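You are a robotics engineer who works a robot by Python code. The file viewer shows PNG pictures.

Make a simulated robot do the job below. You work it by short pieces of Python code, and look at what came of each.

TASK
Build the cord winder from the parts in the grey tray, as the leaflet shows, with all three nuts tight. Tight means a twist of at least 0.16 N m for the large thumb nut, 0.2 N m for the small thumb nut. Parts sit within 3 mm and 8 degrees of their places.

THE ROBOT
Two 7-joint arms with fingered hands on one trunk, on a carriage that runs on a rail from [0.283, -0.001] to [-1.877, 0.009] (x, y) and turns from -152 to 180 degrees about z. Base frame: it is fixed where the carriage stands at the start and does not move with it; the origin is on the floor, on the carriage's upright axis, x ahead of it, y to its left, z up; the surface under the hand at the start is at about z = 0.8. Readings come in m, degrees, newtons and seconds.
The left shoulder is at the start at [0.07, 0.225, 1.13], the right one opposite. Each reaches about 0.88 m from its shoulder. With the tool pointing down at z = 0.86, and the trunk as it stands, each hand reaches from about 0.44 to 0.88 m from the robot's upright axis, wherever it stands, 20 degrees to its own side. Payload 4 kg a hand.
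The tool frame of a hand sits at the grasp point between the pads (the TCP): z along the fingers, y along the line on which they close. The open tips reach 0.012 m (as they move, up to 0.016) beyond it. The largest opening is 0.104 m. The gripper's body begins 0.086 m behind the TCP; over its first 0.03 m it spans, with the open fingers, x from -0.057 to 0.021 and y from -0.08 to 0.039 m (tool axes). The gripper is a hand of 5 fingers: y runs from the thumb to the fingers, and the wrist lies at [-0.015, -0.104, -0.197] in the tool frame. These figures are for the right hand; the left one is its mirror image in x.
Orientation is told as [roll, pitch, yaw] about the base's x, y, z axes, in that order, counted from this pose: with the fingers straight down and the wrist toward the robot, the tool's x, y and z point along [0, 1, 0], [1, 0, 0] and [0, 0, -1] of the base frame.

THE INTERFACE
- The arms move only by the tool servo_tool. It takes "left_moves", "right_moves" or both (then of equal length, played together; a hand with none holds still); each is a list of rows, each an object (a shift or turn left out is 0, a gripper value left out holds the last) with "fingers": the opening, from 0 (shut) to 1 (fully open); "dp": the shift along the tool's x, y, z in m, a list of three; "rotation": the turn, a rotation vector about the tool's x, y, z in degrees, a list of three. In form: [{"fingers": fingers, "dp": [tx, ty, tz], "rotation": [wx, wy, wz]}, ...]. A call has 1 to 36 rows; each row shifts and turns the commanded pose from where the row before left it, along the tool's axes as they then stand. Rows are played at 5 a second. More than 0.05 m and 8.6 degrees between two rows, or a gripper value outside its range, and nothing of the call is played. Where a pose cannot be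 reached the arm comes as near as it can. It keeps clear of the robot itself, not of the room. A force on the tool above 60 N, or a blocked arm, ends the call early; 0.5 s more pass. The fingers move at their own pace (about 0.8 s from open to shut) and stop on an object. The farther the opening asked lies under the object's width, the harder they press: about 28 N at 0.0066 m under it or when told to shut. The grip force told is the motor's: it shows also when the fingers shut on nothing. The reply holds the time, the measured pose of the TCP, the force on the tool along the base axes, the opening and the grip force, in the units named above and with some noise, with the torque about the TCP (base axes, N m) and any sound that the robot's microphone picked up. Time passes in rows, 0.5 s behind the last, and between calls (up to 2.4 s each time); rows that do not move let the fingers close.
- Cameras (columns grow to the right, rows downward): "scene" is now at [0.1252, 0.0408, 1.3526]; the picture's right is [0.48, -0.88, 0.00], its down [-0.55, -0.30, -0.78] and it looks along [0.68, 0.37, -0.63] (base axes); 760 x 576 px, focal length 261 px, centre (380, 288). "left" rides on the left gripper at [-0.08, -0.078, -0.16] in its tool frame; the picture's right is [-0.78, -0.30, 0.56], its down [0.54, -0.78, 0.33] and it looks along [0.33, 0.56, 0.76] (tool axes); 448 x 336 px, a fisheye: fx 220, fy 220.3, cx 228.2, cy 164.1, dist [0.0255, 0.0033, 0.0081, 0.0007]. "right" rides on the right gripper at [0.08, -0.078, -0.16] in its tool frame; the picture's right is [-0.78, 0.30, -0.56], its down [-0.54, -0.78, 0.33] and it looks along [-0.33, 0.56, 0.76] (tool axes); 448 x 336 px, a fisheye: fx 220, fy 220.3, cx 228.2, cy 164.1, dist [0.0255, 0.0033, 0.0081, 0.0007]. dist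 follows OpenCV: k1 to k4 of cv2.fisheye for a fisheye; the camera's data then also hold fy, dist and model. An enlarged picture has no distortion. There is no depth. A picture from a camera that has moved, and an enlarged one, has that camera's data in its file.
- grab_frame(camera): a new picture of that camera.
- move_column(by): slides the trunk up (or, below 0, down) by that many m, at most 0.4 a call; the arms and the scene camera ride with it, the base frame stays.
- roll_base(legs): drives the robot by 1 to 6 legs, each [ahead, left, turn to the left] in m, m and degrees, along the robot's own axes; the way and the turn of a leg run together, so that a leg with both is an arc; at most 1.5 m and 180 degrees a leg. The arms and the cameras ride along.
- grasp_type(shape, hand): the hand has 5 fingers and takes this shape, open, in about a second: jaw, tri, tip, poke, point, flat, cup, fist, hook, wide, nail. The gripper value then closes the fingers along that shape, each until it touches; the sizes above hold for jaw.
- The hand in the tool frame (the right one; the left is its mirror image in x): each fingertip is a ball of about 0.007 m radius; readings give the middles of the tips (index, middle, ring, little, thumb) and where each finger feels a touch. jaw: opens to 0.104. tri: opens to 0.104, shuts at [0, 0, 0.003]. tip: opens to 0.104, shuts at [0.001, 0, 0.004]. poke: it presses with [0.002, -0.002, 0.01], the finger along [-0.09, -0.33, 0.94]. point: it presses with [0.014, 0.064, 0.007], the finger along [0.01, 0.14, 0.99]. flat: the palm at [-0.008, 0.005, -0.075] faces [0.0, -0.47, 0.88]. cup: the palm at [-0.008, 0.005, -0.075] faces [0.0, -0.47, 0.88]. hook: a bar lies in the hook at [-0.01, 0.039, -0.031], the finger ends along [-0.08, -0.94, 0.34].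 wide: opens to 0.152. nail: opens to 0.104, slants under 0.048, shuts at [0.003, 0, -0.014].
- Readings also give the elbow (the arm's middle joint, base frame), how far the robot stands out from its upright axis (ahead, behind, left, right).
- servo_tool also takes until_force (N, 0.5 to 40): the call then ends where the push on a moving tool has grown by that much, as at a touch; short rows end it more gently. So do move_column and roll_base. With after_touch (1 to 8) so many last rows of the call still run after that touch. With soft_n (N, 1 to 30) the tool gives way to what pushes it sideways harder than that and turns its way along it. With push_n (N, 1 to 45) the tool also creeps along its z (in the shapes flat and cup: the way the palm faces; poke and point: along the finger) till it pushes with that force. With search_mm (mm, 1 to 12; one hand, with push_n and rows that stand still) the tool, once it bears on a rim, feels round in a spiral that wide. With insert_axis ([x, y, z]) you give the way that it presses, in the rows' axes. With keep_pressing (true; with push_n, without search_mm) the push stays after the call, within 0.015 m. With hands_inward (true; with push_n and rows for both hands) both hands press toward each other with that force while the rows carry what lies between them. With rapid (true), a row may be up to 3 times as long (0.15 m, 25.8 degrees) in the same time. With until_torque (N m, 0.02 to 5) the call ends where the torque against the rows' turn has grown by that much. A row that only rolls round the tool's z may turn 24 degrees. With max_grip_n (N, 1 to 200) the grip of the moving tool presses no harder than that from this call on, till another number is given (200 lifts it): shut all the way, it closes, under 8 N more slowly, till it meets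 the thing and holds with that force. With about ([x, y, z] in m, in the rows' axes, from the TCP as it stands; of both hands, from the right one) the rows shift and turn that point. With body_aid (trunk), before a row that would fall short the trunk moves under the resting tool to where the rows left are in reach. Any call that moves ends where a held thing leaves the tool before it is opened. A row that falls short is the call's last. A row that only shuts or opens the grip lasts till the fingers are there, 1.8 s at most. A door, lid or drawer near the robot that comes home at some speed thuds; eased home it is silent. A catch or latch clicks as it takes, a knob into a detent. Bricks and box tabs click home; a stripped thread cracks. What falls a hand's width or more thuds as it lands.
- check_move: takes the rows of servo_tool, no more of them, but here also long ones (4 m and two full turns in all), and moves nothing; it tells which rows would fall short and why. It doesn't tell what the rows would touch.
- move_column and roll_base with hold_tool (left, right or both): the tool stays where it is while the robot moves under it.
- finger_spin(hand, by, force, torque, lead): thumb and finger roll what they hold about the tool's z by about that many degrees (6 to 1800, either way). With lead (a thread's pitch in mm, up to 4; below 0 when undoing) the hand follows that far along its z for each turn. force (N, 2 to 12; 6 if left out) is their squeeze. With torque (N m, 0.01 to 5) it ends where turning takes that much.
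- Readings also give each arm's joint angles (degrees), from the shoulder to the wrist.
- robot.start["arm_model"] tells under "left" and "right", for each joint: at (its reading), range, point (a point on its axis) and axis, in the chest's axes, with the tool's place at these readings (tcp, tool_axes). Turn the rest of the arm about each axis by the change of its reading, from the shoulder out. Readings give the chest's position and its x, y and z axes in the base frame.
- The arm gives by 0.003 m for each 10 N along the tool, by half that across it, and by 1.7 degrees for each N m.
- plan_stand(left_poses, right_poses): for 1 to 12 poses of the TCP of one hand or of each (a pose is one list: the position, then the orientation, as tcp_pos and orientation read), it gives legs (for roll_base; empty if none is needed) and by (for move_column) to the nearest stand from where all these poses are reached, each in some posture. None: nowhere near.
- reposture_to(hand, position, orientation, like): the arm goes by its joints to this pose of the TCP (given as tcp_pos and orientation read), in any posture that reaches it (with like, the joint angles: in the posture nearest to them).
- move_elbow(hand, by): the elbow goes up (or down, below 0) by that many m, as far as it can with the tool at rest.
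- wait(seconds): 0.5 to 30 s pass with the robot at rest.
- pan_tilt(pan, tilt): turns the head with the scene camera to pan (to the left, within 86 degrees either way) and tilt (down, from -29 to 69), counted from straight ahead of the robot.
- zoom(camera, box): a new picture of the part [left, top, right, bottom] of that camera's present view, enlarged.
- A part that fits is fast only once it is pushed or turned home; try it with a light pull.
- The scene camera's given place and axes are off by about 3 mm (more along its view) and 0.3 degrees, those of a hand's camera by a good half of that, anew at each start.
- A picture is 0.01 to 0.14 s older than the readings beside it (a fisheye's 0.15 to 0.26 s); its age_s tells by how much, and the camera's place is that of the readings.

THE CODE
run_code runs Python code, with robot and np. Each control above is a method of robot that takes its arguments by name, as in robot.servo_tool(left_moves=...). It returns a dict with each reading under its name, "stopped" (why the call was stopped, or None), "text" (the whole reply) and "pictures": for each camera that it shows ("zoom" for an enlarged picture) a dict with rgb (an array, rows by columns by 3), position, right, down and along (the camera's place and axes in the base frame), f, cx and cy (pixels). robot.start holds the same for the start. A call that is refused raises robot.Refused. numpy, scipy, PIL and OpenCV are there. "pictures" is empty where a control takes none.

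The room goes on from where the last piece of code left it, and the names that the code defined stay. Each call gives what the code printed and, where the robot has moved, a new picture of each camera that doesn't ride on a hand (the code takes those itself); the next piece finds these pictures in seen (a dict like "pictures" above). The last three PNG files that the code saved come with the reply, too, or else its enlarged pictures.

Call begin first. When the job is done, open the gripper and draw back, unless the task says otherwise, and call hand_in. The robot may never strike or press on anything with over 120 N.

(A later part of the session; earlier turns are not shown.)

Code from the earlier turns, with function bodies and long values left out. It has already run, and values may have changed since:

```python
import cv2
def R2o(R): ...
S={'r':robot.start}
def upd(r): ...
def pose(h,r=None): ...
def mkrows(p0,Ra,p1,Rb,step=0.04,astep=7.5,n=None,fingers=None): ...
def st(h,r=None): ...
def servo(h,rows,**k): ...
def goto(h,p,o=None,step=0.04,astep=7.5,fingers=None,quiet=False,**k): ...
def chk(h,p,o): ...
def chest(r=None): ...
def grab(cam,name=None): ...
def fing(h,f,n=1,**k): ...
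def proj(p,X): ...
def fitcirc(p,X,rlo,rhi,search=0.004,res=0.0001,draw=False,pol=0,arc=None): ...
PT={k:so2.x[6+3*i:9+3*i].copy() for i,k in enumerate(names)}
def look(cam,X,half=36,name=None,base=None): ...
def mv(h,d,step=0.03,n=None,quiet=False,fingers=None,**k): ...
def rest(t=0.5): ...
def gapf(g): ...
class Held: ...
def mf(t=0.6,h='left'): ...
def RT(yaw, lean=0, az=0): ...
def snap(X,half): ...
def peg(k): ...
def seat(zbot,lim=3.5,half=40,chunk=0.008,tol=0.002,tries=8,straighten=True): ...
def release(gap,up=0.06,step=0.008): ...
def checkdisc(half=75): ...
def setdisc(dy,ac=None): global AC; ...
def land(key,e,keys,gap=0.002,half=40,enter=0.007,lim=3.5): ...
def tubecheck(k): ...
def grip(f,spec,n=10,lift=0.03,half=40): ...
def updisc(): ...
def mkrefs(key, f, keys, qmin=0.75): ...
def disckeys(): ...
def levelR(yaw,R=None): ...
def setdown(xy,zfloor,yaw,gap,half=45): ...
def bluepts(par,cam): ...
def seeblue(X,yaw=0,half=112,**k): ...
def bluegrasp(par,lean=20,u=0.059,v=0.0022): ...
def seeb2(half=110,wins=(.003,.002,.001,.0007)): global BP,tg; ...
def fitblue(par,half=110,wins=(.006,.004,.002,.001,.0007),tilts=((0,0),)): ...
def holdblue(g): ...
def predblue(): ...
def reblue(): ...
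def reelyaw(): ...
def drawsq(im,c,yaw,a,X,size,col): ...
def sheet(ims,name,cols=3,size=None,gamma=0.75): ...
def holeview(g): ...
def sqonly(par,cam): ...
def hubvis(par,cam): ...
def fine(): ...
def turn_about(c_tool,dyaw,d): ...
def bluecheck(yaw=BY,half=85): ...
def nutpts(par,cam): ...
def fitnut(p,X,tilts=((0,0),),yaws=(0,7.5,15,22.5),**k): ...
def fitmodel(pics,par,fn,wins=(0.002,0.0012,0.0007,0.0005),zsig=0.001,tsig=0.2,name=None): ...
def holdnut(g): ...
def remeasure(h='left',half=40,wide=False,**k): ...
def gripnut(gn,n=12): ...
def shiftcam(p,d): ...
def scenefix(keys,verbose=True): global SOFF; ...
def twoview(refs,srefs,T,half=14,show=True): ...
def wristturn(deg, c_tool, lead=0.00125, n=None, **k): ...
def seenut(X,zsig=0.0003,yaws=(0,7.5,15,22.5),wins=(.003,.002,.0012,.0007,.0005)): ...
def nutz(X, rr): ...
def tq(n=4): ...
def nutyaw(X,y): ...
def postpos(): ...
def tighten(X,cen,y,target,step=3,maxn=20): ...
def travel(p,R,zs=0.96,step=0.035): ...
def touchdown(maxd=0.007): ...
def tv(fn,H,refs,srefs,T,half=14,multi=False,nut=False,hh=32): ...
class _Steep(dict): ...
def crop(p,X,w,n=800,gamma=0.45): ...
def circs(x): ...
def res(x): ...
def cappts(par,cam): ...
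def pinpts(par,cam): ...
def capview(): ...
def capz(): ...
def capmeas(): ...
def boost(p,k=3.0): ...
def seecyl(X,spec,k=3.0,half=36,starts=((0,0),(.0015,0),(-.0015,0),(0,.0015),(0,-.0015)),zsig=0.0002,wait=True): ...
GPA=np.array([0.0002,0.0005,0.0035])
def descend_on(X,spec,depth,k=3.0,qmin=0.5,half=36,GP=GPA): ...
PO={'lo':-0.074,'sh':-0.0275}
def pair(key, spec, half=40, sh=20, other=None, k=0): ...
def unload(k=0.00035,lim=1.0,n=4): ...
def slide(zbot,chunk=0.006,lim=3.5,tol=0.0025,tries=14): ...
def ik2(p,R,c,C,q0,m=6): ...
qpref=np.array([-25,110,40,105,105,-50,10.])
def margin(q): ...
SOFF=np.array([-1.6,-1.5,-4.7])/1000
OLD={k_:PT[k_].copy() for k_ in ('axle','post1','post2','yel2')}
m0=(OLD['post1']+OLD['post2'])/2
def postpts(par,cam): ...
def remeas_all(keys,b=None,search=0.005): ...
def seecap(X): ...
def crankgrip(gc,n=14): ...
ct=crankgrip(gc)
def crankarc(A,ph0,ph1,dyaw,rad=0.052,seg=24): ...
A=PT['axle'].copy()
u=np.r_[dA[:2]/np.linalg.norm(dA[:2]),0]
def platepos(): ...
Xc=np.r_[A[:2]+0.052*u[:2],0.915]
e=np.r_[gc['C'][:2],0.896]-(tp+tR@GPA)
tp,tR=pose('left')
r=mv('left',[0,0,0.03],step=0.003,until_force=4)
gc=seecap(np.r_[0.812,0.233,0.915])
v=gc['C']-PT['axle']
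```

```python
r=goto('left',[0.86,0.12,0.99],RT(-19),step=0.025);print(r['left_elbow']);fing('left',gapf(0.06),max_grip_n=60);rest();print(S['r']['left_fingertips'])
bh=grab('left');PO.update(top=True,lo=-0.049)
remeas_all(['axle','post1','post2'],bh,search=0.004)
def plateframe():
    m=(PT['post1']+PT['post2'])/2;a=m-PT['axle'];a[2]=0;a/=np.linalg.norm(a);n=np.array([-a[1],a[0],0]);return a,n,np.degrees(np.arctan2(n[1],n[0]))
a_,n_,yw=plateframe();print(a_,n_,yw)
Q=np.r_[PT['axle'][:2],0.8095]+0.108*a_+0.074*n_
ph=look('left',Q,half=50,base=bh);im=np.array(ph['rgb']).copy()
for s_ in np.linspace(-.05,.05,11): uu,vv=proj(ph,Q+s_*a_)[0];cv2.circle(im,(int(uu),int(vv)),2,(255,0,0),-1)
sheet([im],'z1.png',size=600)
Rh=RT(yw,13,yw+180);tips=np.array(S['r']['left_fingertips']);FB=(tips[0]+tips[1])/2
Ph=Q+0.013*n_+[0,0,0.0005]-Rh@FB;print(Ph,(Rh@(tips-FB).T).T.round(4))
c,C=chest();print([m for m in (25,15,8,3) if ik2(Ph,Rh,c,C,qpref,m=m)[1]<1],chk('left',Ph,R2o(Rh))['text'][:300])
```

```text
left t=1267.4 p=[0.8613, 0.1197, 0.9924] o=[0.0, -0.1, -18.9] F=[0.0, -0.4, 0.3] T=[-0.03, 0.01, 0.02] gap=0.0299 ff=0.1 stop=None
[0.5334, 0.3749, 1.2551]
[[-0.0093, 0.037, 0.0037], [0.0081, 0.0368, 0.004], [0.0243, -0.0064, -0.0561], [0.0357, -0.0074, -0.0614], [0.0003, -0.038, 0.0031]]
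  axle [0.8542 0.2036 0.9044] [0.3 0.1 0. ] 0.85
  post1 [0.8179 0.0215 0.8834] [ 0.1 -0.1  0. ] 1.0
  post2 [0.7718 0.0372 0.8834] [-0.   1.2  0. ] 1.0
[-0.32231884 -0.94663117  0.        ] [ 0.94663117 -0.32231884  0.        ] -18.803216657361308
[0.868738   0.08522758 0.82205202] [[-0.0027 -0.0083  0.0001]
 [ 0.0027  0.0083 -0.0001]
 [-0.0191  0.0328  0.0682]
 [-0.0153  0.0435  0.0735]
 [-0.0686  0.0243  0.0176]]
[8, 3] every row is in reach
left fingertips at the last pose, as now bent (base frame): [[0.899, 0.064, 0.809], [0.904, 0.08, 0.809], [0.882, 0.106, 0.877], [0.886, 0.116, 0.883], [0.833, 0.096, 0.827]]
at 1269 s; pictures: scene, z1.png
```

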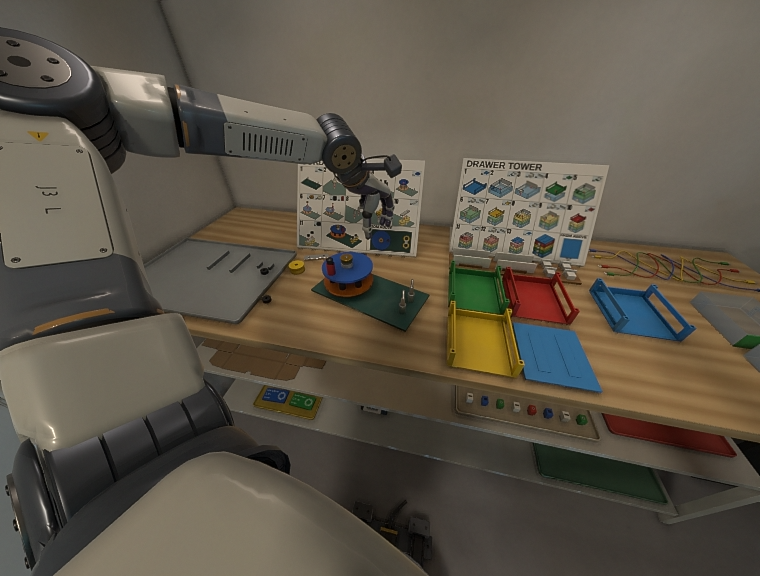

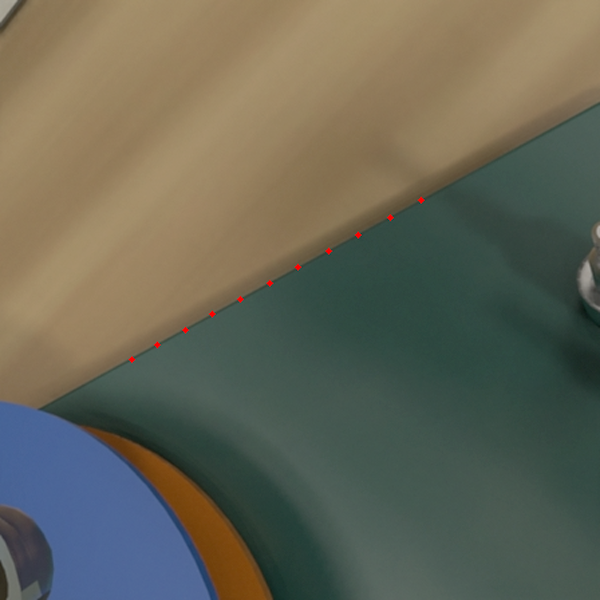

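```python
r=upd(robot.roll_base(legs=[[0.0274,0.0123,0]]));print(r['stopped'],r['robot x, y, heading'],r['left_tcp_pos'],r['left_elbow'])
r=upd(robot.move_column(by=-0.015));print(r['chest position'])
r=goto('left',Ph+[0,0,0.15],Rh,step=0.02)
r=goto('left',Ph+[0,0,0.05],Rh,step=0.01,until_force=4);print(r['left_joint angles'],r['left_elbow']);assert not r['stopped']
r=goto('left',Ph+[0,0,0.006],Rh,step=0.004,until_force=3);print(r['left_joint angles'],r['left_elbow']);assert not r['stopped']
r=mv('left',[0,0,-0.010],step=0.001,until_force=2.5);print(mf(),r.get('left_touch'));tp,tR=pose('left');print('balls',tp+tR@FB,((tp+tR@FB)-Q)@n_)
sheet([look('left',Q,half=50),look('scene',Q+[0,0,0.03],half=40)],'z1.png',size=600)
```

```text
None [0.2023, -0.0008, -24.0] [0.8911, 0.1188, 0.9927] [0.5605, 0.3741, 1.2571]
[0.2005, 0.0004, 1.0586]
left t=1272.4 p=[0.8684, 0.0853, 0.9705] o=[0.0, 13.2, -18.8] F=[0.4, -0.8, -0.5] T=[0.01, 0.02, -0.02] gap=0.0581 ff=0.1 stop=None
left t=1276.8 p=[0.8709, 0.0854, 0.8714] o=[-0.1, 13.2, -18.8] F=[0.4, 0.8, -1.3] T=[0.01, 0.01, 0.01] gap=0.0581 ff=0.1 stop=None
[-41.9, 134.7, 22.8, 96.5, 105.5, -42.1, 39.4] [0.6148, 0.3201, 1.2291]
left t=1279.4 p=[0.8685, 0.0841, 0.8291] o=[0.2, 12.5, -18.7] F=[-0.5, 0.1, 0.6] T=[-0.02, 0.03, 0.01] gap=0.0581 ff=0.1 stop=None
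[-46.3, 135.8, 20.8, 97.5, 100.2, -36.2, 44.7] [0.6269, 0.3082, 1.2151]
left t=1282.5 p=[0.8678, 0.0856, 0.8194] o=[0.2, 12.5, -18.7] F=[-0.5, -0.8, 0.2] T=[0.03, -0.01, -0.01] gap=0.0596 ff=0.2 stop=stopped in row 11 (left hand): the force on the tool changed by as much as was asked; the commanded pose now lies on the row's line, as far along as the tool got
[0.26 0.17 0.47] None
balls [0.90104577 0.07376153 0.80765262] 0.012191074241266975
at 1283 s; pictures: scene, z1.png
```

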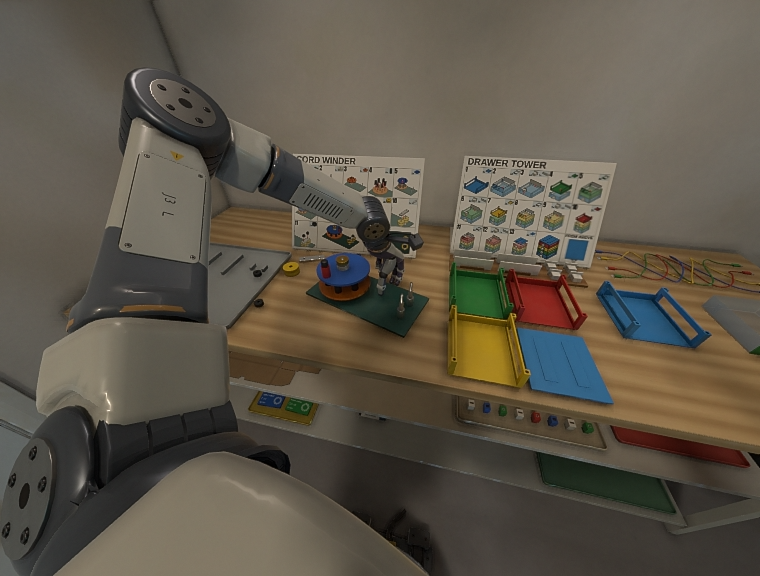

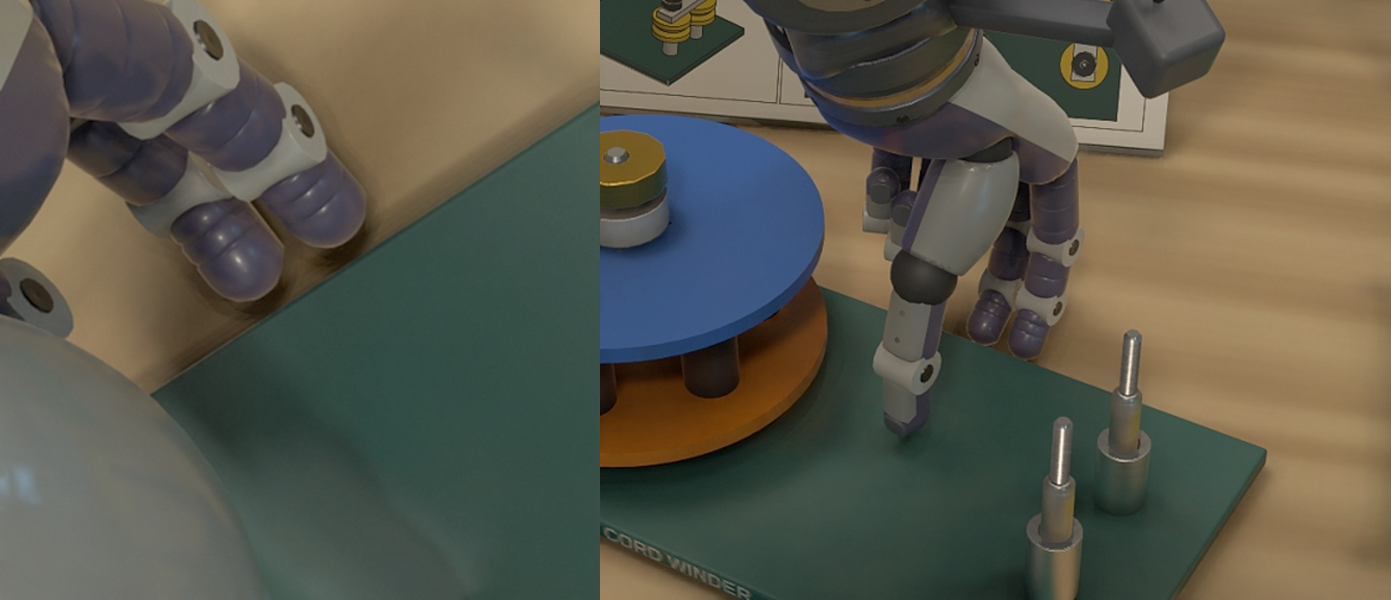

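```python
mv('left',-0.008*a_+[0,0,0.0004],step=0.003,until_force=3,quiet=True)
r=mv('left',-0.010*n_,step=0.001,until_force=4);print(mf(),r.get('left_touch'))
def track(show=True):
    b=grab('scene');out={};ims=[]
    for k_,rr in (('axle',(0.0027,0.0031)),('post1',(0.0018,0.0022)),('post2',(0.0018,0.0022))):
        p=shiftcam(look('scene',PT[k_],half=24,base=b),SOFF)
        if k_=='axle': f_=fitcirc(p,np.r_[PT[k_][:2],0.9010],0.0158,0.0168,search=0.012)
        else:
            f_=None
            for s_ in (0,.004,.008,.012):
                g=fitmodel([p],np.r_[PT[k_]+s_*dpull,0,0],postpts,tsig=0.001,zsig=0.0001,wins=(.003,.002,.001,.0005))
                if f_ is None or g['q']>f_['q']: f_=g
        out[k_]=(f_['C'][:2].round(4),round(f_['q'],2))
    if show: sheet([shiftcam(look('scene',np.array([0.80,0.14,0.84]),half=60,base=b),SOFF)],'z1.png',size=800)
    return out
dpull=-n_*np.cos(np.radians(28))-a_*np.sin(np.radians(28));print(dpull,track(False))
for i in range(3):
    r=mv('left',dpull*0.005,step=0.001,until_force=20);F=mf();print(F,S['r'].get('left_touch'),S['r']['left_fingertips'][:2])
    if np.linalg.norm(F)>27: break
print(track())
```

```text
left t=1287.1 p=[0.865, 0.0956, 0.8203] o=[0.1, 12.4, -18.7] F=[4.0, -2.2, -1.1] T=[-0.05, -0.07, 0.02] gap=0.0609 ff=0.0 stop=stopped in row 11 (left hand): the force on the tool changed by as much as was asked; the commanded pose now lies on the row's line, as far along as the tool got
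[ 3.78 -1.93 -0.5 ] [[-0.0091, 0.032, 0.0047], [0.0092, 0.0322, 0.0046], None, None, None]
[-0.68450618  0.72900706 -0.        ] {'axle': (array([0.8561, 0.2047]), 0.56), 'post1': (array([0.8212, 0.021 ]), 0.66), 'post2': (array([0.775, 0.037]), 0.72)}
left t=1289.2 p=[0.8631, 0.0971, 0.8211] o=[0.1, 12.3, -19.0] F=[8.0, -6.5, -0.7] T=[-0.05, -0.1, -0.09] gap=0.0616 ff=0.0 stop=None
[ 9.   -6.4  -0.93] [[-0.0086, 0.0337, 0.0051], [0.009, 0.0349, 0.0055], None, None, None] [[-0.0093, 0.0401, 0.0036], [0.0095, 0.0394, 0.003]]
left t=1291.4 p=[0.8628, 0.0974, 0.8216] o=[-0.1, 12.1, -19.1] F=[15.8, -8.7, -2.4] T=[-0.06, -0.09, -0.16] gap=0.0621 ff=0.1 stop=None
[ 16.54 -10.47  -2.89] [[-0.0087, 0.0339, 0.0048], [0.009, 0.0338, 0.0051], None, None, None] [[-0.0093, 0.0401, 0.0036], [0.0088, 0.0392, 0.0042]]
left t=1293.5 p=[0.8592, 0.1033, 0.826] o=[0.0, 11.3, -18.9] F=[10.8, -6.6, 5.0] T=[-0.2, -0.36, -0.03] gap=0.0563 ff=0.1 stop=None
[10.43 -6.8   5.54] [[-0.0105, 0.0335, 0.0113], [0.0082, 0.0341, 0.0111], None, None, None] [[-0.0082, 0.0332, 0.0042], [0.0094, 0.0361, 0.0043]]
{'axle': (array([0.8507, 0.2082]), 0.58), 'post1': (array([0.8136, 0.025 ]), 0.63), 'post2': (array([0.7674, 0.0416]), 0.67)}
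at 1294 s; pictures: scene, z1.png
```

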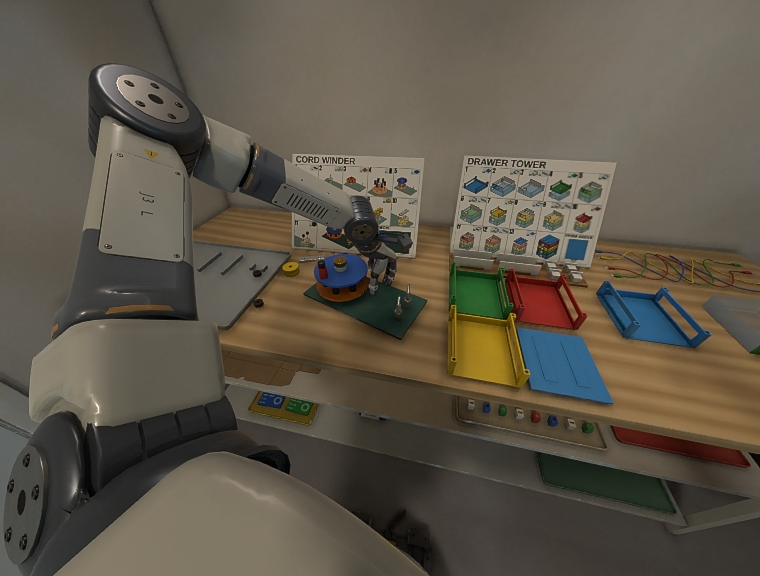

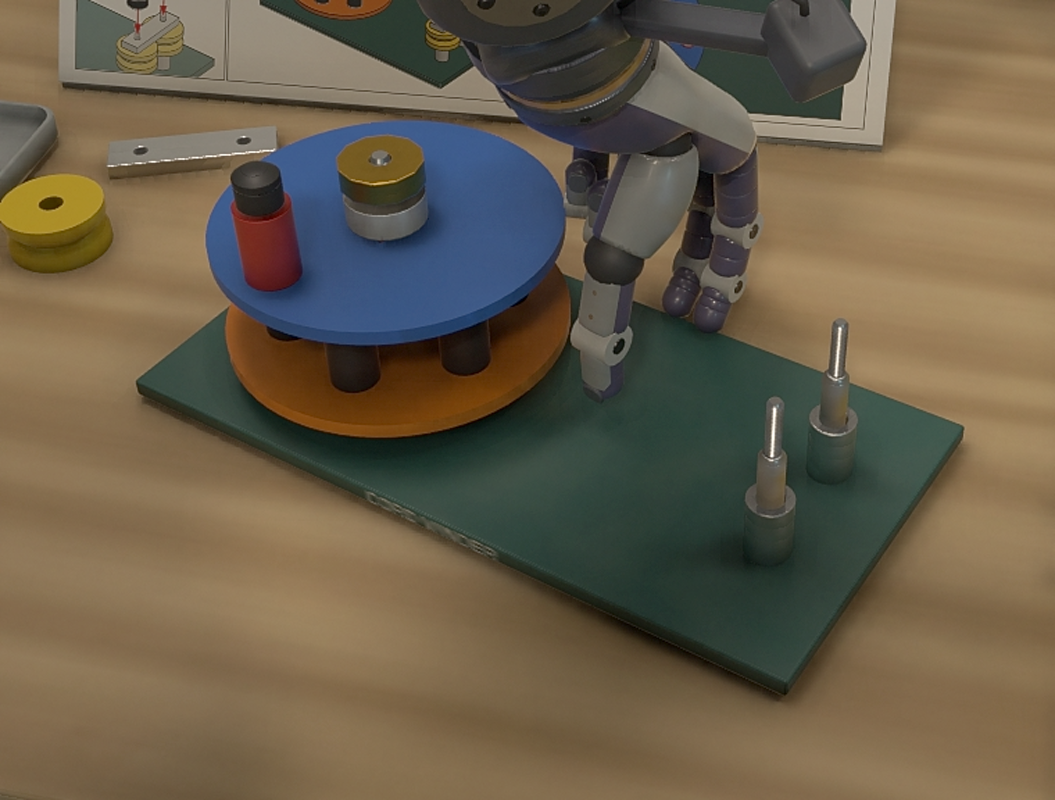

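```python
def rehook():
    mv('left',-dpull*0.010+n_*0.004,step=0.002,quiet=True);print(' off',mf(),S['r']['left_tcp_pos'])
    r=mv('left',[0,0,-0.008],step=0.001,until_force=2.5,quiet=True);print(' down',mf(),S['r']['left_tcp_pos'])
    r=mv('left',-0.016*n_,step=0.001,until_force=4,quiet=True);print(' hook',mf(),S['r']['left_tcp_pos'],S['r'].get('left_touch'))
def pull(L,bias=0.0035):
    p0,R=pose('left');rows=mkrows(p0,R,p0+dpull*0.010-[0,0,bias],R,0.001)
    if L>0.010: rows+=mkrows(p0,R,p0+dpull*(L-0.010),R,0.0015)
    r=servo('left',rows,until_force=32);print(st('left'),mf(),S['r'].get('left_touch'))
for k_ in ('axle','post1','post2'): PT[k_][:2]+=[-0.006,0.004]
rehook();pull(0.022)
for k_ in ('axle','post1','post2'): PT[k_][:2]+=dpull[:2]*0.006
print(track())
```

```text
off [0.15 0.06 0.45] [0.8633, 0.099, 0.8205]
 down [0.08 0.49 1.31] [0.8633, 0.0992, 0.8203]
 hook [ 4.32 -1.41  0.74] [0.8584, 0.0996, 0.8204] [[-0.0089, 0.0326, 0.0071], [0.0089, 0.032, 0.0058], None, None, None]
left t=1306.1 p=[0.8486, 0.1074, 0.8198] o=[-0.2, 11.5, -19.3] F=[16.7, -12.4, 1.0] T=[-0.13, -0.21, -0.2] gap=0.0592 ff=0.1 stop=None [ 16.57 -12.16   1.  ] [[-0.0096, 0.0323, 0.0058], [0.0095, 0.0316, 0.0053], None, None, None]
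{'axle': (array([0.8423, 0.2146]), 0.51), 'post1': (array([0.8026, 0.0322]), 0.71), 'post2': (array([0.7562, 0.0495]), 0.67)}
at 1307 s; pictures: scene, z1.png
```

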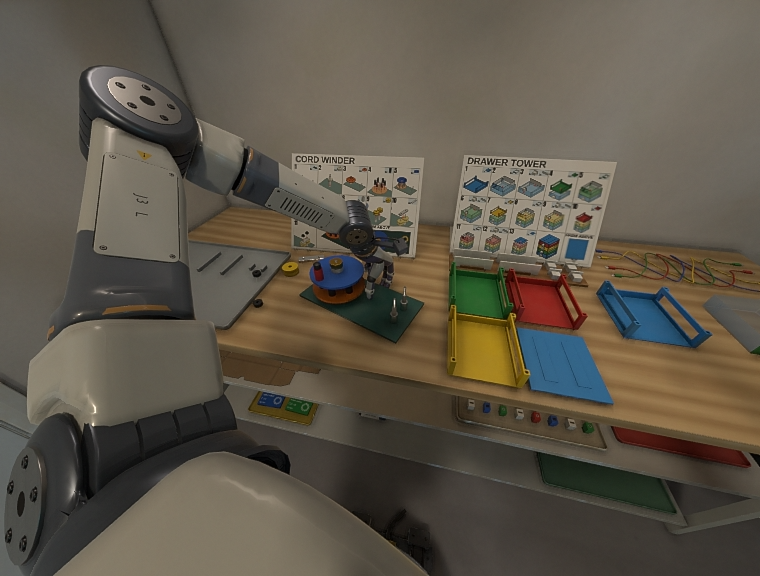

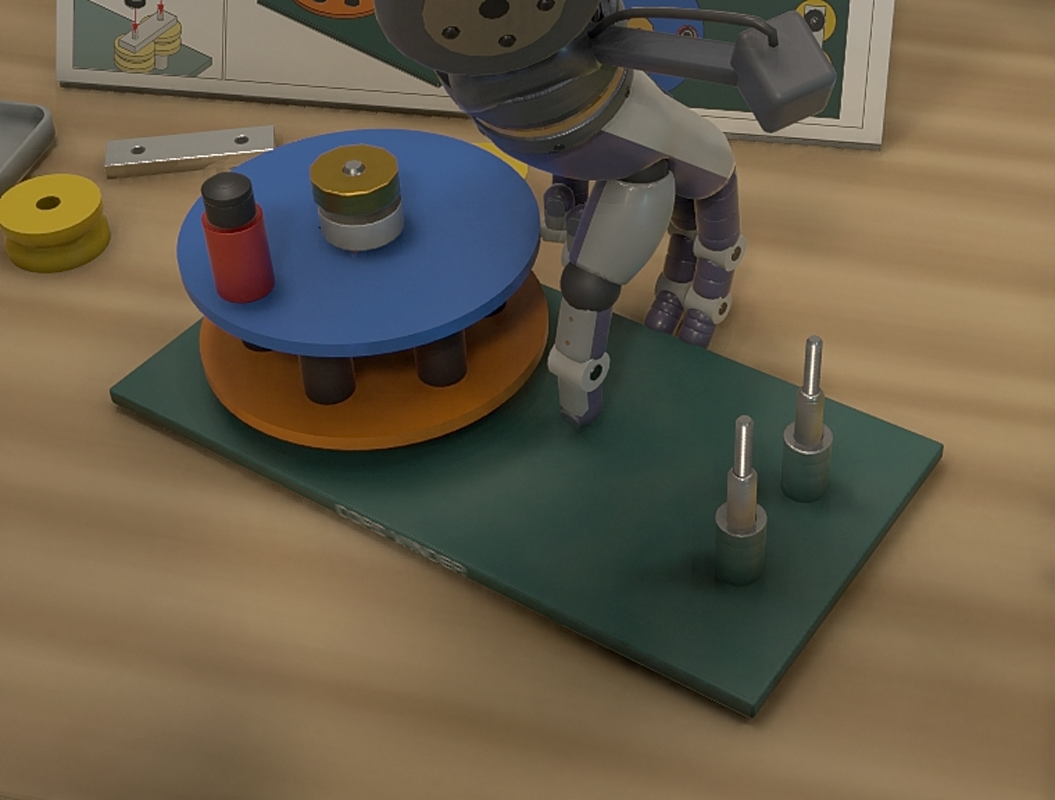

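```python
t_=track(False)
for k_ in t_: PT[k_][:2]=t_[k_][0]-[0.003,0]
dpull=-n_*np.cos(np.radians(34))-a_*np.sin(np.radians(34))
for i in range(2):
    r=mv('left',dpull*0.018,step=0.0015,until_force=14);F=mf();print(F,S['r'].get('left_touch'),r['left_elbow'])
    for k_ in t_: PT[k_][:2]+=dpull[:2]*0.011
    t_=track();print(t_)
    for k_ in t_: PT[k_][:2]=t_[k_][0]-[0.003,0]
    print(' middle off',((PT['axle']+(PT['post1']+PT['post2'])/2)/2-(OLD['axle']+m0)/2).round(4),'yaw',plateframe()[2])
    if r['stopped'] or S['r']['left_tcp_pos'][2]>0.823: break
```

```text
left t=1309.7 p=[0.8386, 0.1237, 0.8191] o=[-0.2, 11.7, -19.4] F=[14.4, -12.8, -0.3] T=[-0.07, -0.15, -0.25] gap=0.0596 ff=0.1 stop=None
[ 15.24 -13.17  -0.18] [[-0.0093, 0.0321, 0.0043], [0.0083, 0.0316, 0.0046], None, [0.0393, -0.0084, -0.0526], None] [0.6021, 0.3527, 1.2144]
{'axle': (array([0.8301, 0.2249]), 0.5), 'post1': (array([0.7902, 0.0426]), 0.7), 'post2': (array([0.7437, 0.0598]), 0.66)}
 middle off [ 0.0256 -0.0173 -0.    ] yaw -19.97913371789072
left t=1313.5 p=[0.829, 0.1363, 0.8211] o=[0.0, 11.8, -19.6] F=[16.3, -15.3, -0.4] T=[0.02, -0.06, -0.29] gap=0.0602 ff=0.0 stop=None
[ 16.5  -15.1    0.05] [[-0.0096, 0.0328, 0.0054], [0.0093, 0.033, 0.0046], None, [0.0384, -0.0077, -0.0539], None] [0.5904, 0.3682, 1.2114]
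{'axle': (array([0.8187, 0.2349]), 0.53), 'post1': (array([0.7794, 0.0524]), 0.78), 'post2': (array([0.7327, 0.0693]), 0.76)}
 middle off [ 0.0144 -0.0075 -0.    ] yaw -19.79654493585668
at 1314 s; pictures: scene, z1.png
```

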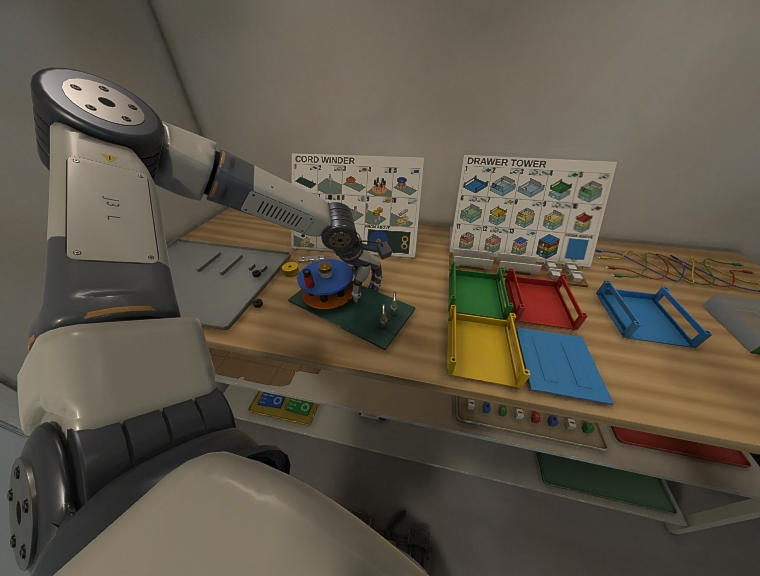

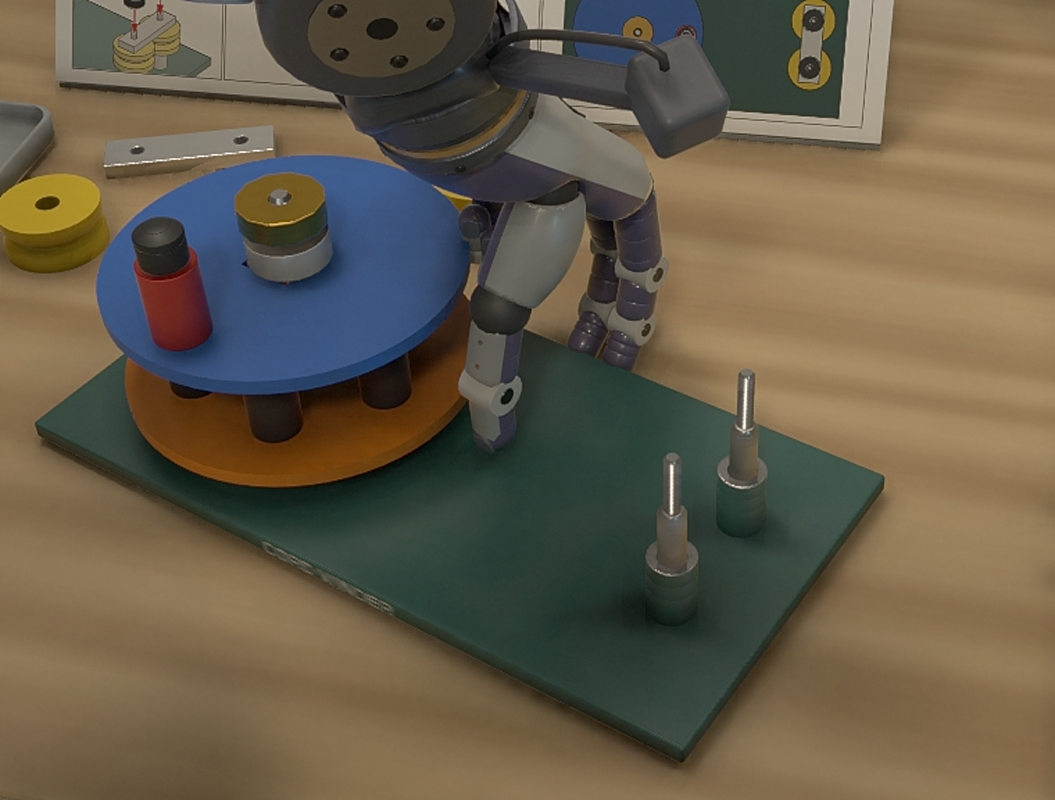

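```python
mv('left',-dpull*0.012+[0,0,0.003],step=0.002);mv('left',-dpull*0.010+a_*0.004,step=0.003);print(mf(),S['r'].get('left_touch'))
r=mv('left',[0,0,0.05],step=0.006,until_force=4);assert not r['stopped']
mv('left',[0,0,0.13],step=0.02)
r=goto('left',[0.88,0.30,1.0],RT(-45),step=0.025);print(r['left_elbow']);rest()
bh=grab('left');remeas_all(['axle','post1','post2','yel1','yel2'],bh,search=0.005)
a_,n_,yw=plateframe();print(yw)
Q=np.r_[PT['axle'][:2],0.8095]-0.064*a_+0.074*n_;Cn=np.r_[PT['axle'][:2],0.8095]-0.079*a_+0.074*n_
ph=look('left',Q,half=70,base=bh);im=np.array(ph['rgb']).copy()
for X in (Q,Cn): uu,vv=proj(ph,X)[0];cv2.circle(im,(int(uu),int(vv)),2,(255,0,0),-1)
sheet([im,bh],'z1.png',size=600);print(Q,Cn)
```

```text
left t=1316.0 p=[0.8314, 0.1343, 0.8191] o=[0.1, 12.5, -18.8] F=[8.7, -1.8, -2.3] T=[0.0, -0.06, -0.01] gap=0.0574 ff=0.1 stop=None
left t=1317.4 p=[0.8338, 0.1225, 0.8207] o=[0.2, 12.7, -18.6] F=[-1.3, -0.3, -0.5] T=[0.0, 0.01, 0.01] gap=0.0589 ff=0.1 stop=None
[-0.02  0.17 -0.11] None
left t=1320.5 p=[0.8339, 0.1228, 0.8703] o=[0.2, 12.7, -18.6] F=[0.7, 0.2, -0.3] T=[-0.02, 0.0, 0.02] gap=0.0595 ff=0.0 stop=None
left t=1322.5 p=[0.8325, 0.1228, 0.997] o=[0.2, 12.7, -18.6] F=[0.4, -0.5, 0.0] T=[-0.01, -0.03, 0.01] gap=0.0594 ff=0.1 stop=None
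left t=1324.5 p=[0.8804, 0.3003, 0.9996] o=[-0.1, -0.1, -44.9] F=[-0.2, -0.7, 0.6] T=[0.05, 0.02, 0.01] gap=0.0594 ff=0.0 stop=None
[0.5183, 0.468, 1.1222]
  axle [0.8172 0.2335 0.9044] [ 1.5 -1.4  0. ] 1.0
  post1 [0.7769 0.0527 0.8834] [0.5 0.3 0. ] 1.0
  post2 [0.7312 0.0695 0.8834] [1.5 0.2 0. ] 0.99
  yel1 [0.8973 0.3861 0.8232] [-0.4 -0.4  0. ] 1.0
  yel2 [0.9597 0.2053 0.8226] [-0.3 -0.2  0. ] 0.99
-20.13732977471935
[0.90872079 0.26808362 0.8095    ] [0.91388486 0.28216667 0.8095    ]
at 1325 s; pictures: scene, z1.png
```

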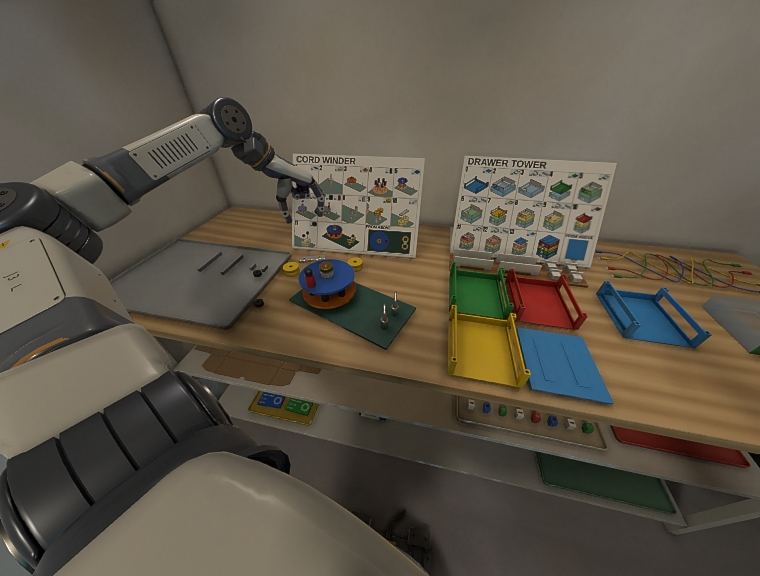

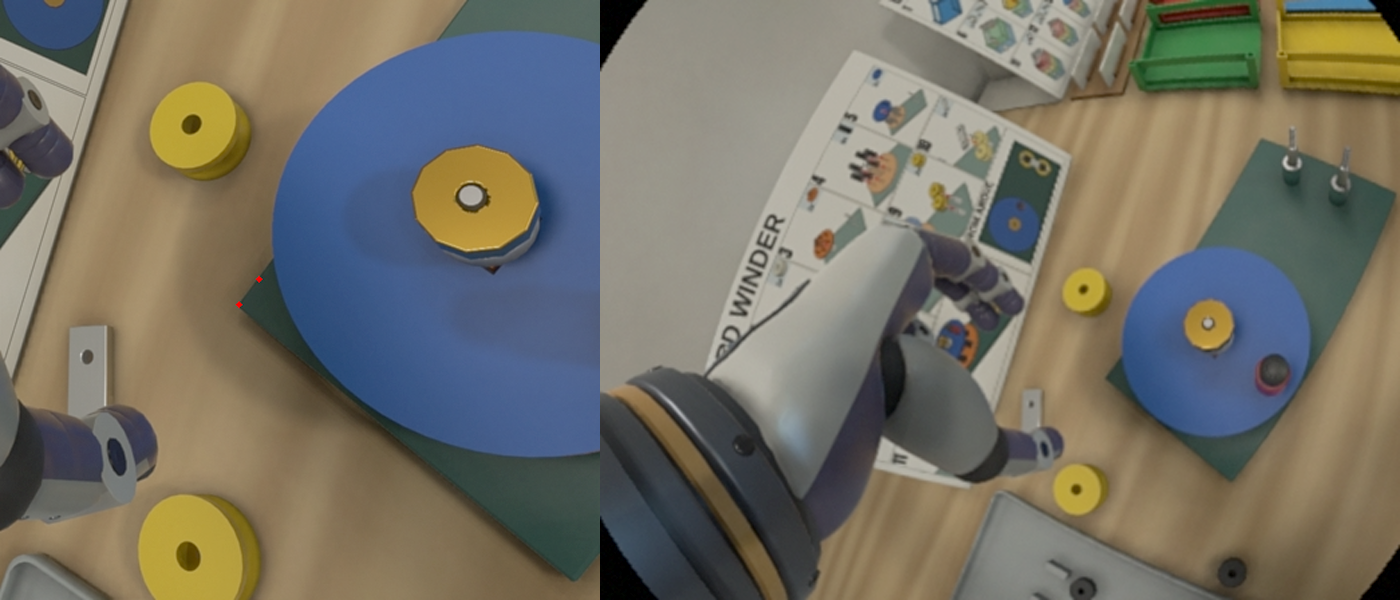

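```python
Rh=RT(-43,13,137);IB=tips[0]
Q=np.r_[PT['axle'][:2],0.8095]-0.058*a_+0.074*n_
Ph=Q+0.013*n_+[0,0,0.0005]-Rh@IB
r=goto('left',Ph+[0,0,0.15],Rh,step=0.02);print(r['left_elbow'])
r=goto('left',Ph+[0,0,0.05],Rh,step=0.01,until_force=4);print(r['left_joint angles'],r['left_elbow']);assert not r['stopped']
r=goto('left',Ph+[0,0,0.006],Rh,step=0.004,until_force=3);print(r['left_joint angles'],r['left_elbow']);assert not r['stopped']
r=mv('left',[0,0,-0.010],step=0.001,until_force=2.5);print(mf(),r.get('left_touch'))
r=mv('left',-0.012*n_,step=0.001,until_force=4);print(mf(),r.get('left_touch'))
sheet([look('left',Q,half=50),look('scene',Q+[0,0,0.03],half=40)],'z1.png',size=600)
```

```text
left t=1325.9 p=[0.8999, 0.289, 0.9724] o=[-0.1, 13.4, -43.1] F=[0.2, -0.4, -0.1] T=[0.0, -0.01, -0.01] gap=0.0594 ff=0.0 stop=None
[0.5589, 0.4197, 1.1825]
left t=1330.4 p=[0.8999, 0.2913, 0.8741] o=[0.0, 12.6, -43.1] F=[0.3, -0.3, 0.6] T=[-0.02, -0.02, 0.0] gap=0.0594 ff=0.0 stop=None
[-34.8, 110.0, 20.2, 78.2, 121.2, -56.1, -28.0] [0.5615, 0.4305, 1.1483]
left t=1333.3 p=[0.9012, 0.2884, 0.8295] o=[0.3, 13.0, -43.0] F=[0.0, 0.3, -0.1] T=[-0.01, -0.04, -0.04] gap=0.0594 ff=0.0 stop=None
[-42.1, 110.4, 21.0, 78.4, 121.9, -49.8, -28.9] [0.5736, 0.4218, 1.1386]
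left t=1336.2 p=[0.901, 0.2874, 0.82] o=[0.3, 12.9, -43.0] F=[-0.6, -0.1, 2.5] T=[-0.04, -0.01, -0.01] gap=0.0606 ff=0.1 stop=stopped in row 11 (left hand): the force on the tool changed by as much as was asked; the commanded pose now lies on the row's line, as far along as the tool got
[-0.07  0.72  1.93] [[-0.0121, 0.0399, 0.0119], None, None, None, None]
left t=1340.2 p=[0.8906, 0.2918, 0.821] o=[0.3, 12.9, -42.9] F=[3.9, -2.0, 0.1] T=[-0.03, -0.04, 0.1] gap=0.0605 ff=0.1 stop=stopped in row 12 (left hand): the force on the tool changed by as much as was asked; the commanded pose now lies on the row's line, as far along as the tool got
[ 4.1  -1.74  0.9 ] [[-0.0108, 0.0341, 0.0049], None, None, None, None]
at 1341 s; pictures: scene, z1.png
```

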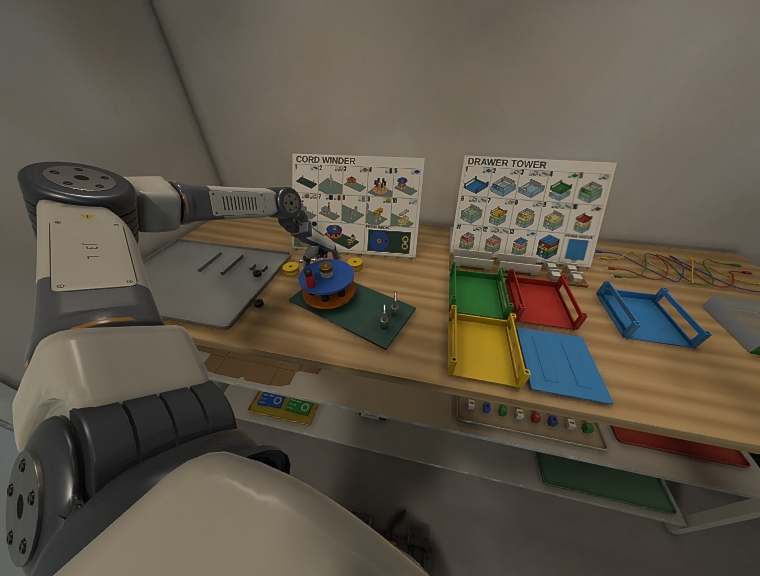

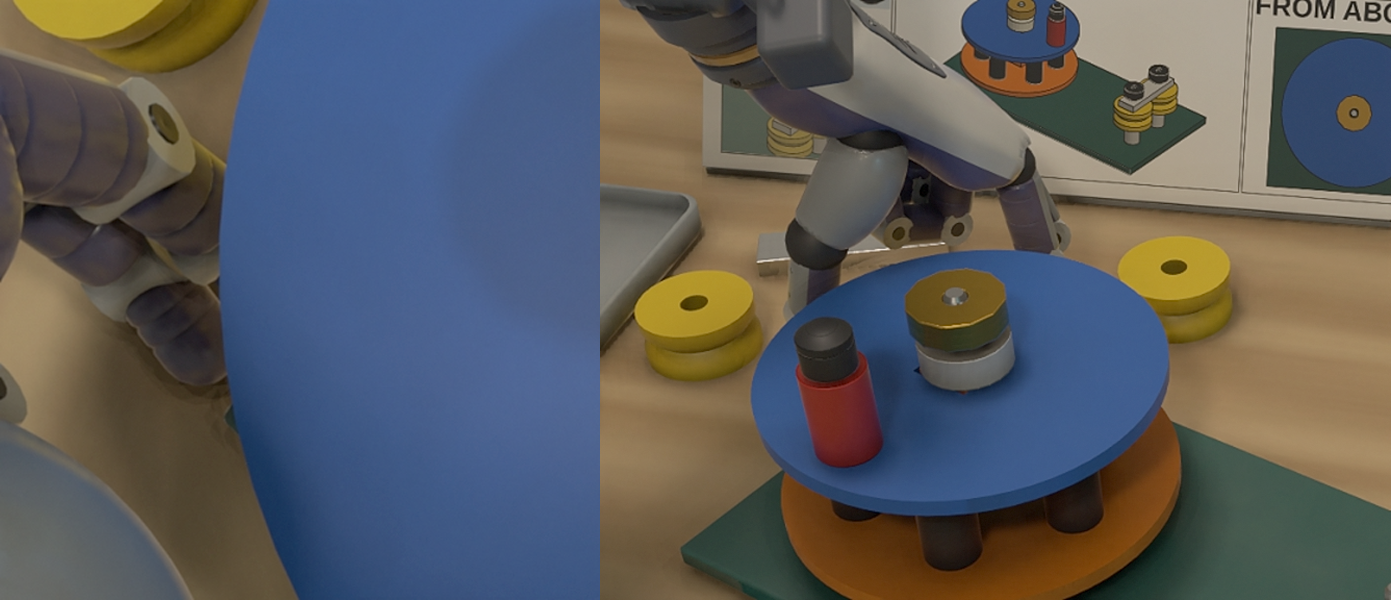

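```python
dpull=-n_*np.cos(np.radians(14))-a_*np.sin(np.radians(14))
def upd_plate(guess):
    PT['axle'][:2]+=guess[:2];t_=track()
    for k_ in t_: PT[k_][:2]=t_[k_][0]-[0.002,0.0005]
    print(t_,'\n middle off',((PT['axle']+(PT['post1']+PT['post2'])/2)/2-(OLD['axle']+m0)/2).round(4),'yaw',round(plateframe()[2],1))
pull(0.022,bias=0.0025);upd_plate(dpull*0.008)
for i in range(2):
    if S['r']['stopped'] or S['r']['left_tcp_pos'][2]>0.8235 or not S['r'].get('left_touch') or any(S['r']['left_touch'][2:]): break
    r=mv('left',dpull*0.016,step=0.0015,until_force=10);F=mf();print(F,S['r'].get('left_touch'),r['left_elbow']);upd_plate(dpull*0.011)
```

```text
left t=1345.2 p=[0.8795, 0.3004, 0.8189] o=[0.6, 12.4, -42.4] F=[13.8, -4.6, 1.1] T=[-0.08, -0.18, 0.27] gap=0.0588 ff=0.0 stop=None [12.77 -4.36  1.27] [[-0.0103, 0.0308, 0.005], [0.0109, 0.037, 0.012], None, None, None]
{'axle': (array([0.8061, 0.2395]), 0.51), 'post1': (array([0.7788, 0.0543]), 0.67), 'post2': (array([0.732, 0.068]), 0.76)} 
 middle off [ 0.0088 -0.0055 -0.    ] yaw -15.9
left t=1348.3 p=[0.8655, 0.3107, 0.8192] o=[0.7, 12.3, -42.4] F=[12.7, -4.8, 2.0] T=[-0.09, -0.17, 0.34] gap=0.0595 ff=0.1 stop=None
[13.04 -4.54  1.11] [[-0.0109, 0.0329, 0.0049], None, None, None, None] [0.5316, 0.4675, 1.1005]
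{'axle': (array([0.7956, 0.2422]), 0.58), 'post1': (array([0.7776, 0.0555]), 0.76), 'post2': (array([0.7315, 0.0667]), 0.76)} 
 middle off [ 0.0031 -0.0042 -0.    ] yaw -12.8
left t=1351.6 p=[0.8525, 0.3198, 0.8204] o=[0.7, 12.4, -42.2] F=[12.0, -3.2, 0.9] T=[-0.09, -0.17, 0.29] gap=0.0598 ff=0.0 stop=None
[12.19 -3.4   1.43] [[-0.0112, 0.0329, 0.0048], None, None, None, None] [0.5144, 0.4767, 1.0572]
{'axle': (array([0.7847, 0.2447]), 0.6), 'post1': (array([0.7788, 0.0574]), 0.83), 'post2': (array([0.7304, 0.0653]), 0.82)} 
 middle off [-0.0023 -0.0028 -0.    ] yaw -9.3
at 1352 s; pictures: scene, z1.png
```

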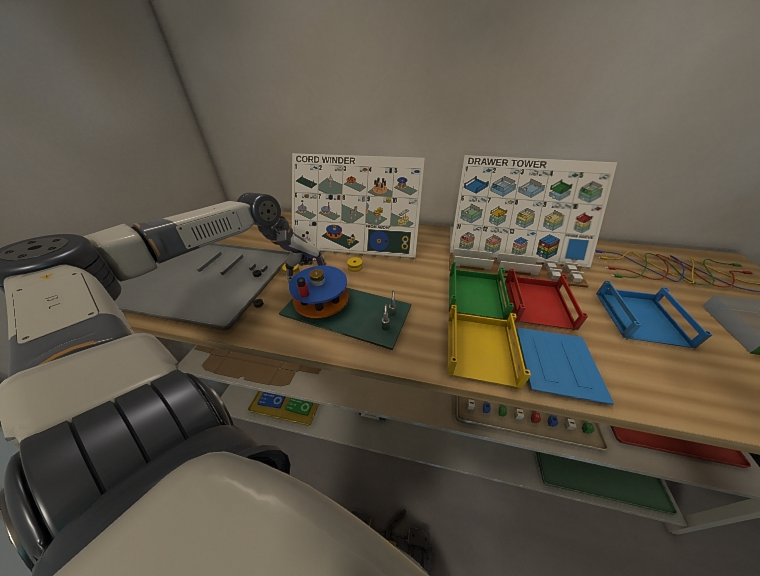

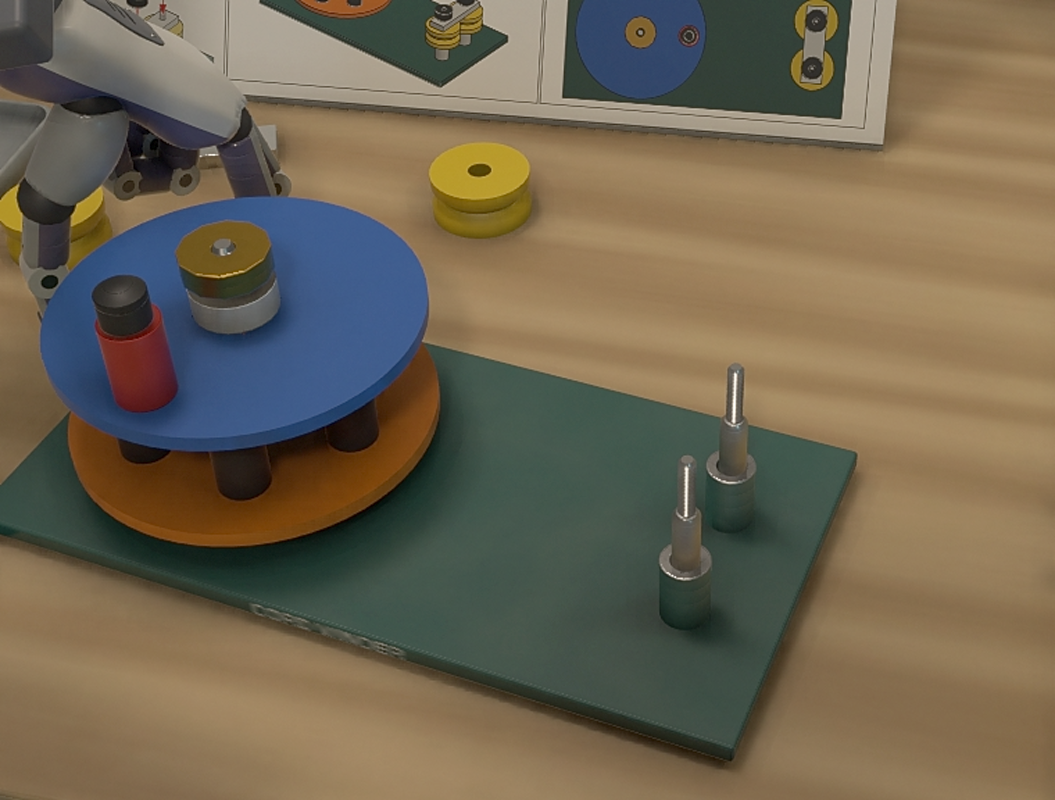

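```python
mv('left',-dpull*0.010+[0,0,0.002],step=0.002);mv('left',-dpull*0.010,step=0.003);print(mf(),S['r'].get('left_touch'))
r=mv('left',[0,0,0.05],step=0.006,until_force=4);assert not r['stopped']
mv('left',[0,0,0.13],step=0.02)
r=upd(robot.roll_base(legs=[[-0.0411,-0.0183,0]]));print(r['stopped'],r['robot x, y, heading'],r['left_tcp_pos'],r['left_elbow'],r['chest position'])
fing('left',gapf(0.033))
r=goto('left',[0.80,0.20,1.0],RT(-30),step=0.025);print(r['left_elbow']);rest()
bh=grab('left');remeas_all(['axle','post1','post2','yel1','yel2'],bh,search=0.005)
r=goto('left',[0.76,0.28,0.975],RT(-45),step=0.025);print(r['left_elbow']);rest();remeas_all(['axle','post1','post2'],search=0.003)
a_,n_,yw=plateframe();print(yw)
bs=grab('scene');ps_=shiftcam(look('scene',PT['axle']-[0,0,.03],half=35,base=bs),SOFF)
ph=look('left',PT['axle'],half=60);sheet([ph,ps_],'z1.png',size=600)
```

```text
left t=1354.0 p=[0.8561, 0.3168, 0.8191] o=[0.3, 13.0, -42.8] F=[2.7, -0.4, -0.4] T=[-0.03, -0.03, 0.07] gap=0.0577 ff=0.0 stop=None
left t=1355.1 p=[0.8625, 0.3105, 0.8201] o=[0.2, 13.1, -43.1] F=[0.5, 0.0, 0.5] T=[-0.05, 0.03, -0.02] gap=0.0597 ff=0.0 stop=None
[ 0.07 -0.07  0.07] None
left t=1358.2 p=[0.8645, 0.3106, 0.8703] o=[0.3, 12.8, -42.9] F=[-0.9, -0.6, 0.5] T=[-0.01, -0.01, -0.01] gap=0.0597 ff=0.1 stop=None
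left t=1359.9 p=[0.8658, 0.3091, 0.9992] o=[0.3, 12.9, -42.9] F=[-0.4, -0.7, -0.2] T=[-0.02, -0.02, -0.02] gap=0.0597 ff=0.1 stop=None
None [0.1525, -0.0022, -23.9] [0.8203, 0.3096, 0.9993] [0.4838, 0.4471, 1.1662] [0.1564, -0.0009, 1.0592]
left t=1364.3 p=[0.7994, 0.1998, 1.0015] o=[0.0, -0.2, -30.0] F=[0.3, -0.1, 0.3] T=[-0.06, -0.03, 0.01] gap=0.0318 ff=0.0 stop=None
[0.4662, 0.4593, 1.1584]
  axle [0.7835 0.2436 0.9044] [ 0.8 -0.6  0. ] 1.0
  post1 [0.7784 0.058  0.8834] [1.6 1.1 0. ] 1.0
  post2 [0.7302 0.0657 0.8834] [1.8 0.9 0. ] 1.0
  yel1 [0.897  0.3864 0.8232] [-0.2  0.3  0. ] 0.96
  yel2 [0.9586 0.206  0.8226] [-1.1  0.7  0. ] 0.49
left t=1366.1 p=[0.7599, 0.2768, 0.976] o=[0.0, 0.0, -44.9] F=[-0.4, -0.9, 0.1] T=[-0.01, -0.02, -0.02] gap=0.0318 ff=0.0 stop=None
[0.4706, 0.4632, 0.9673]
  axle [0.7831 0.2431 0.9044] [-0.5 -0.5  0. ] 0.82
  post1 [0.7776 0.0571 0.8834] [-0.8 -0.9  0. ] 1.0
  post2 [0.7293 0.065  0.8834] [-0.9 -0.8  0. ] 1.0
-9.233967497053028
at 1367 s; pictures: scene, z1.png
```

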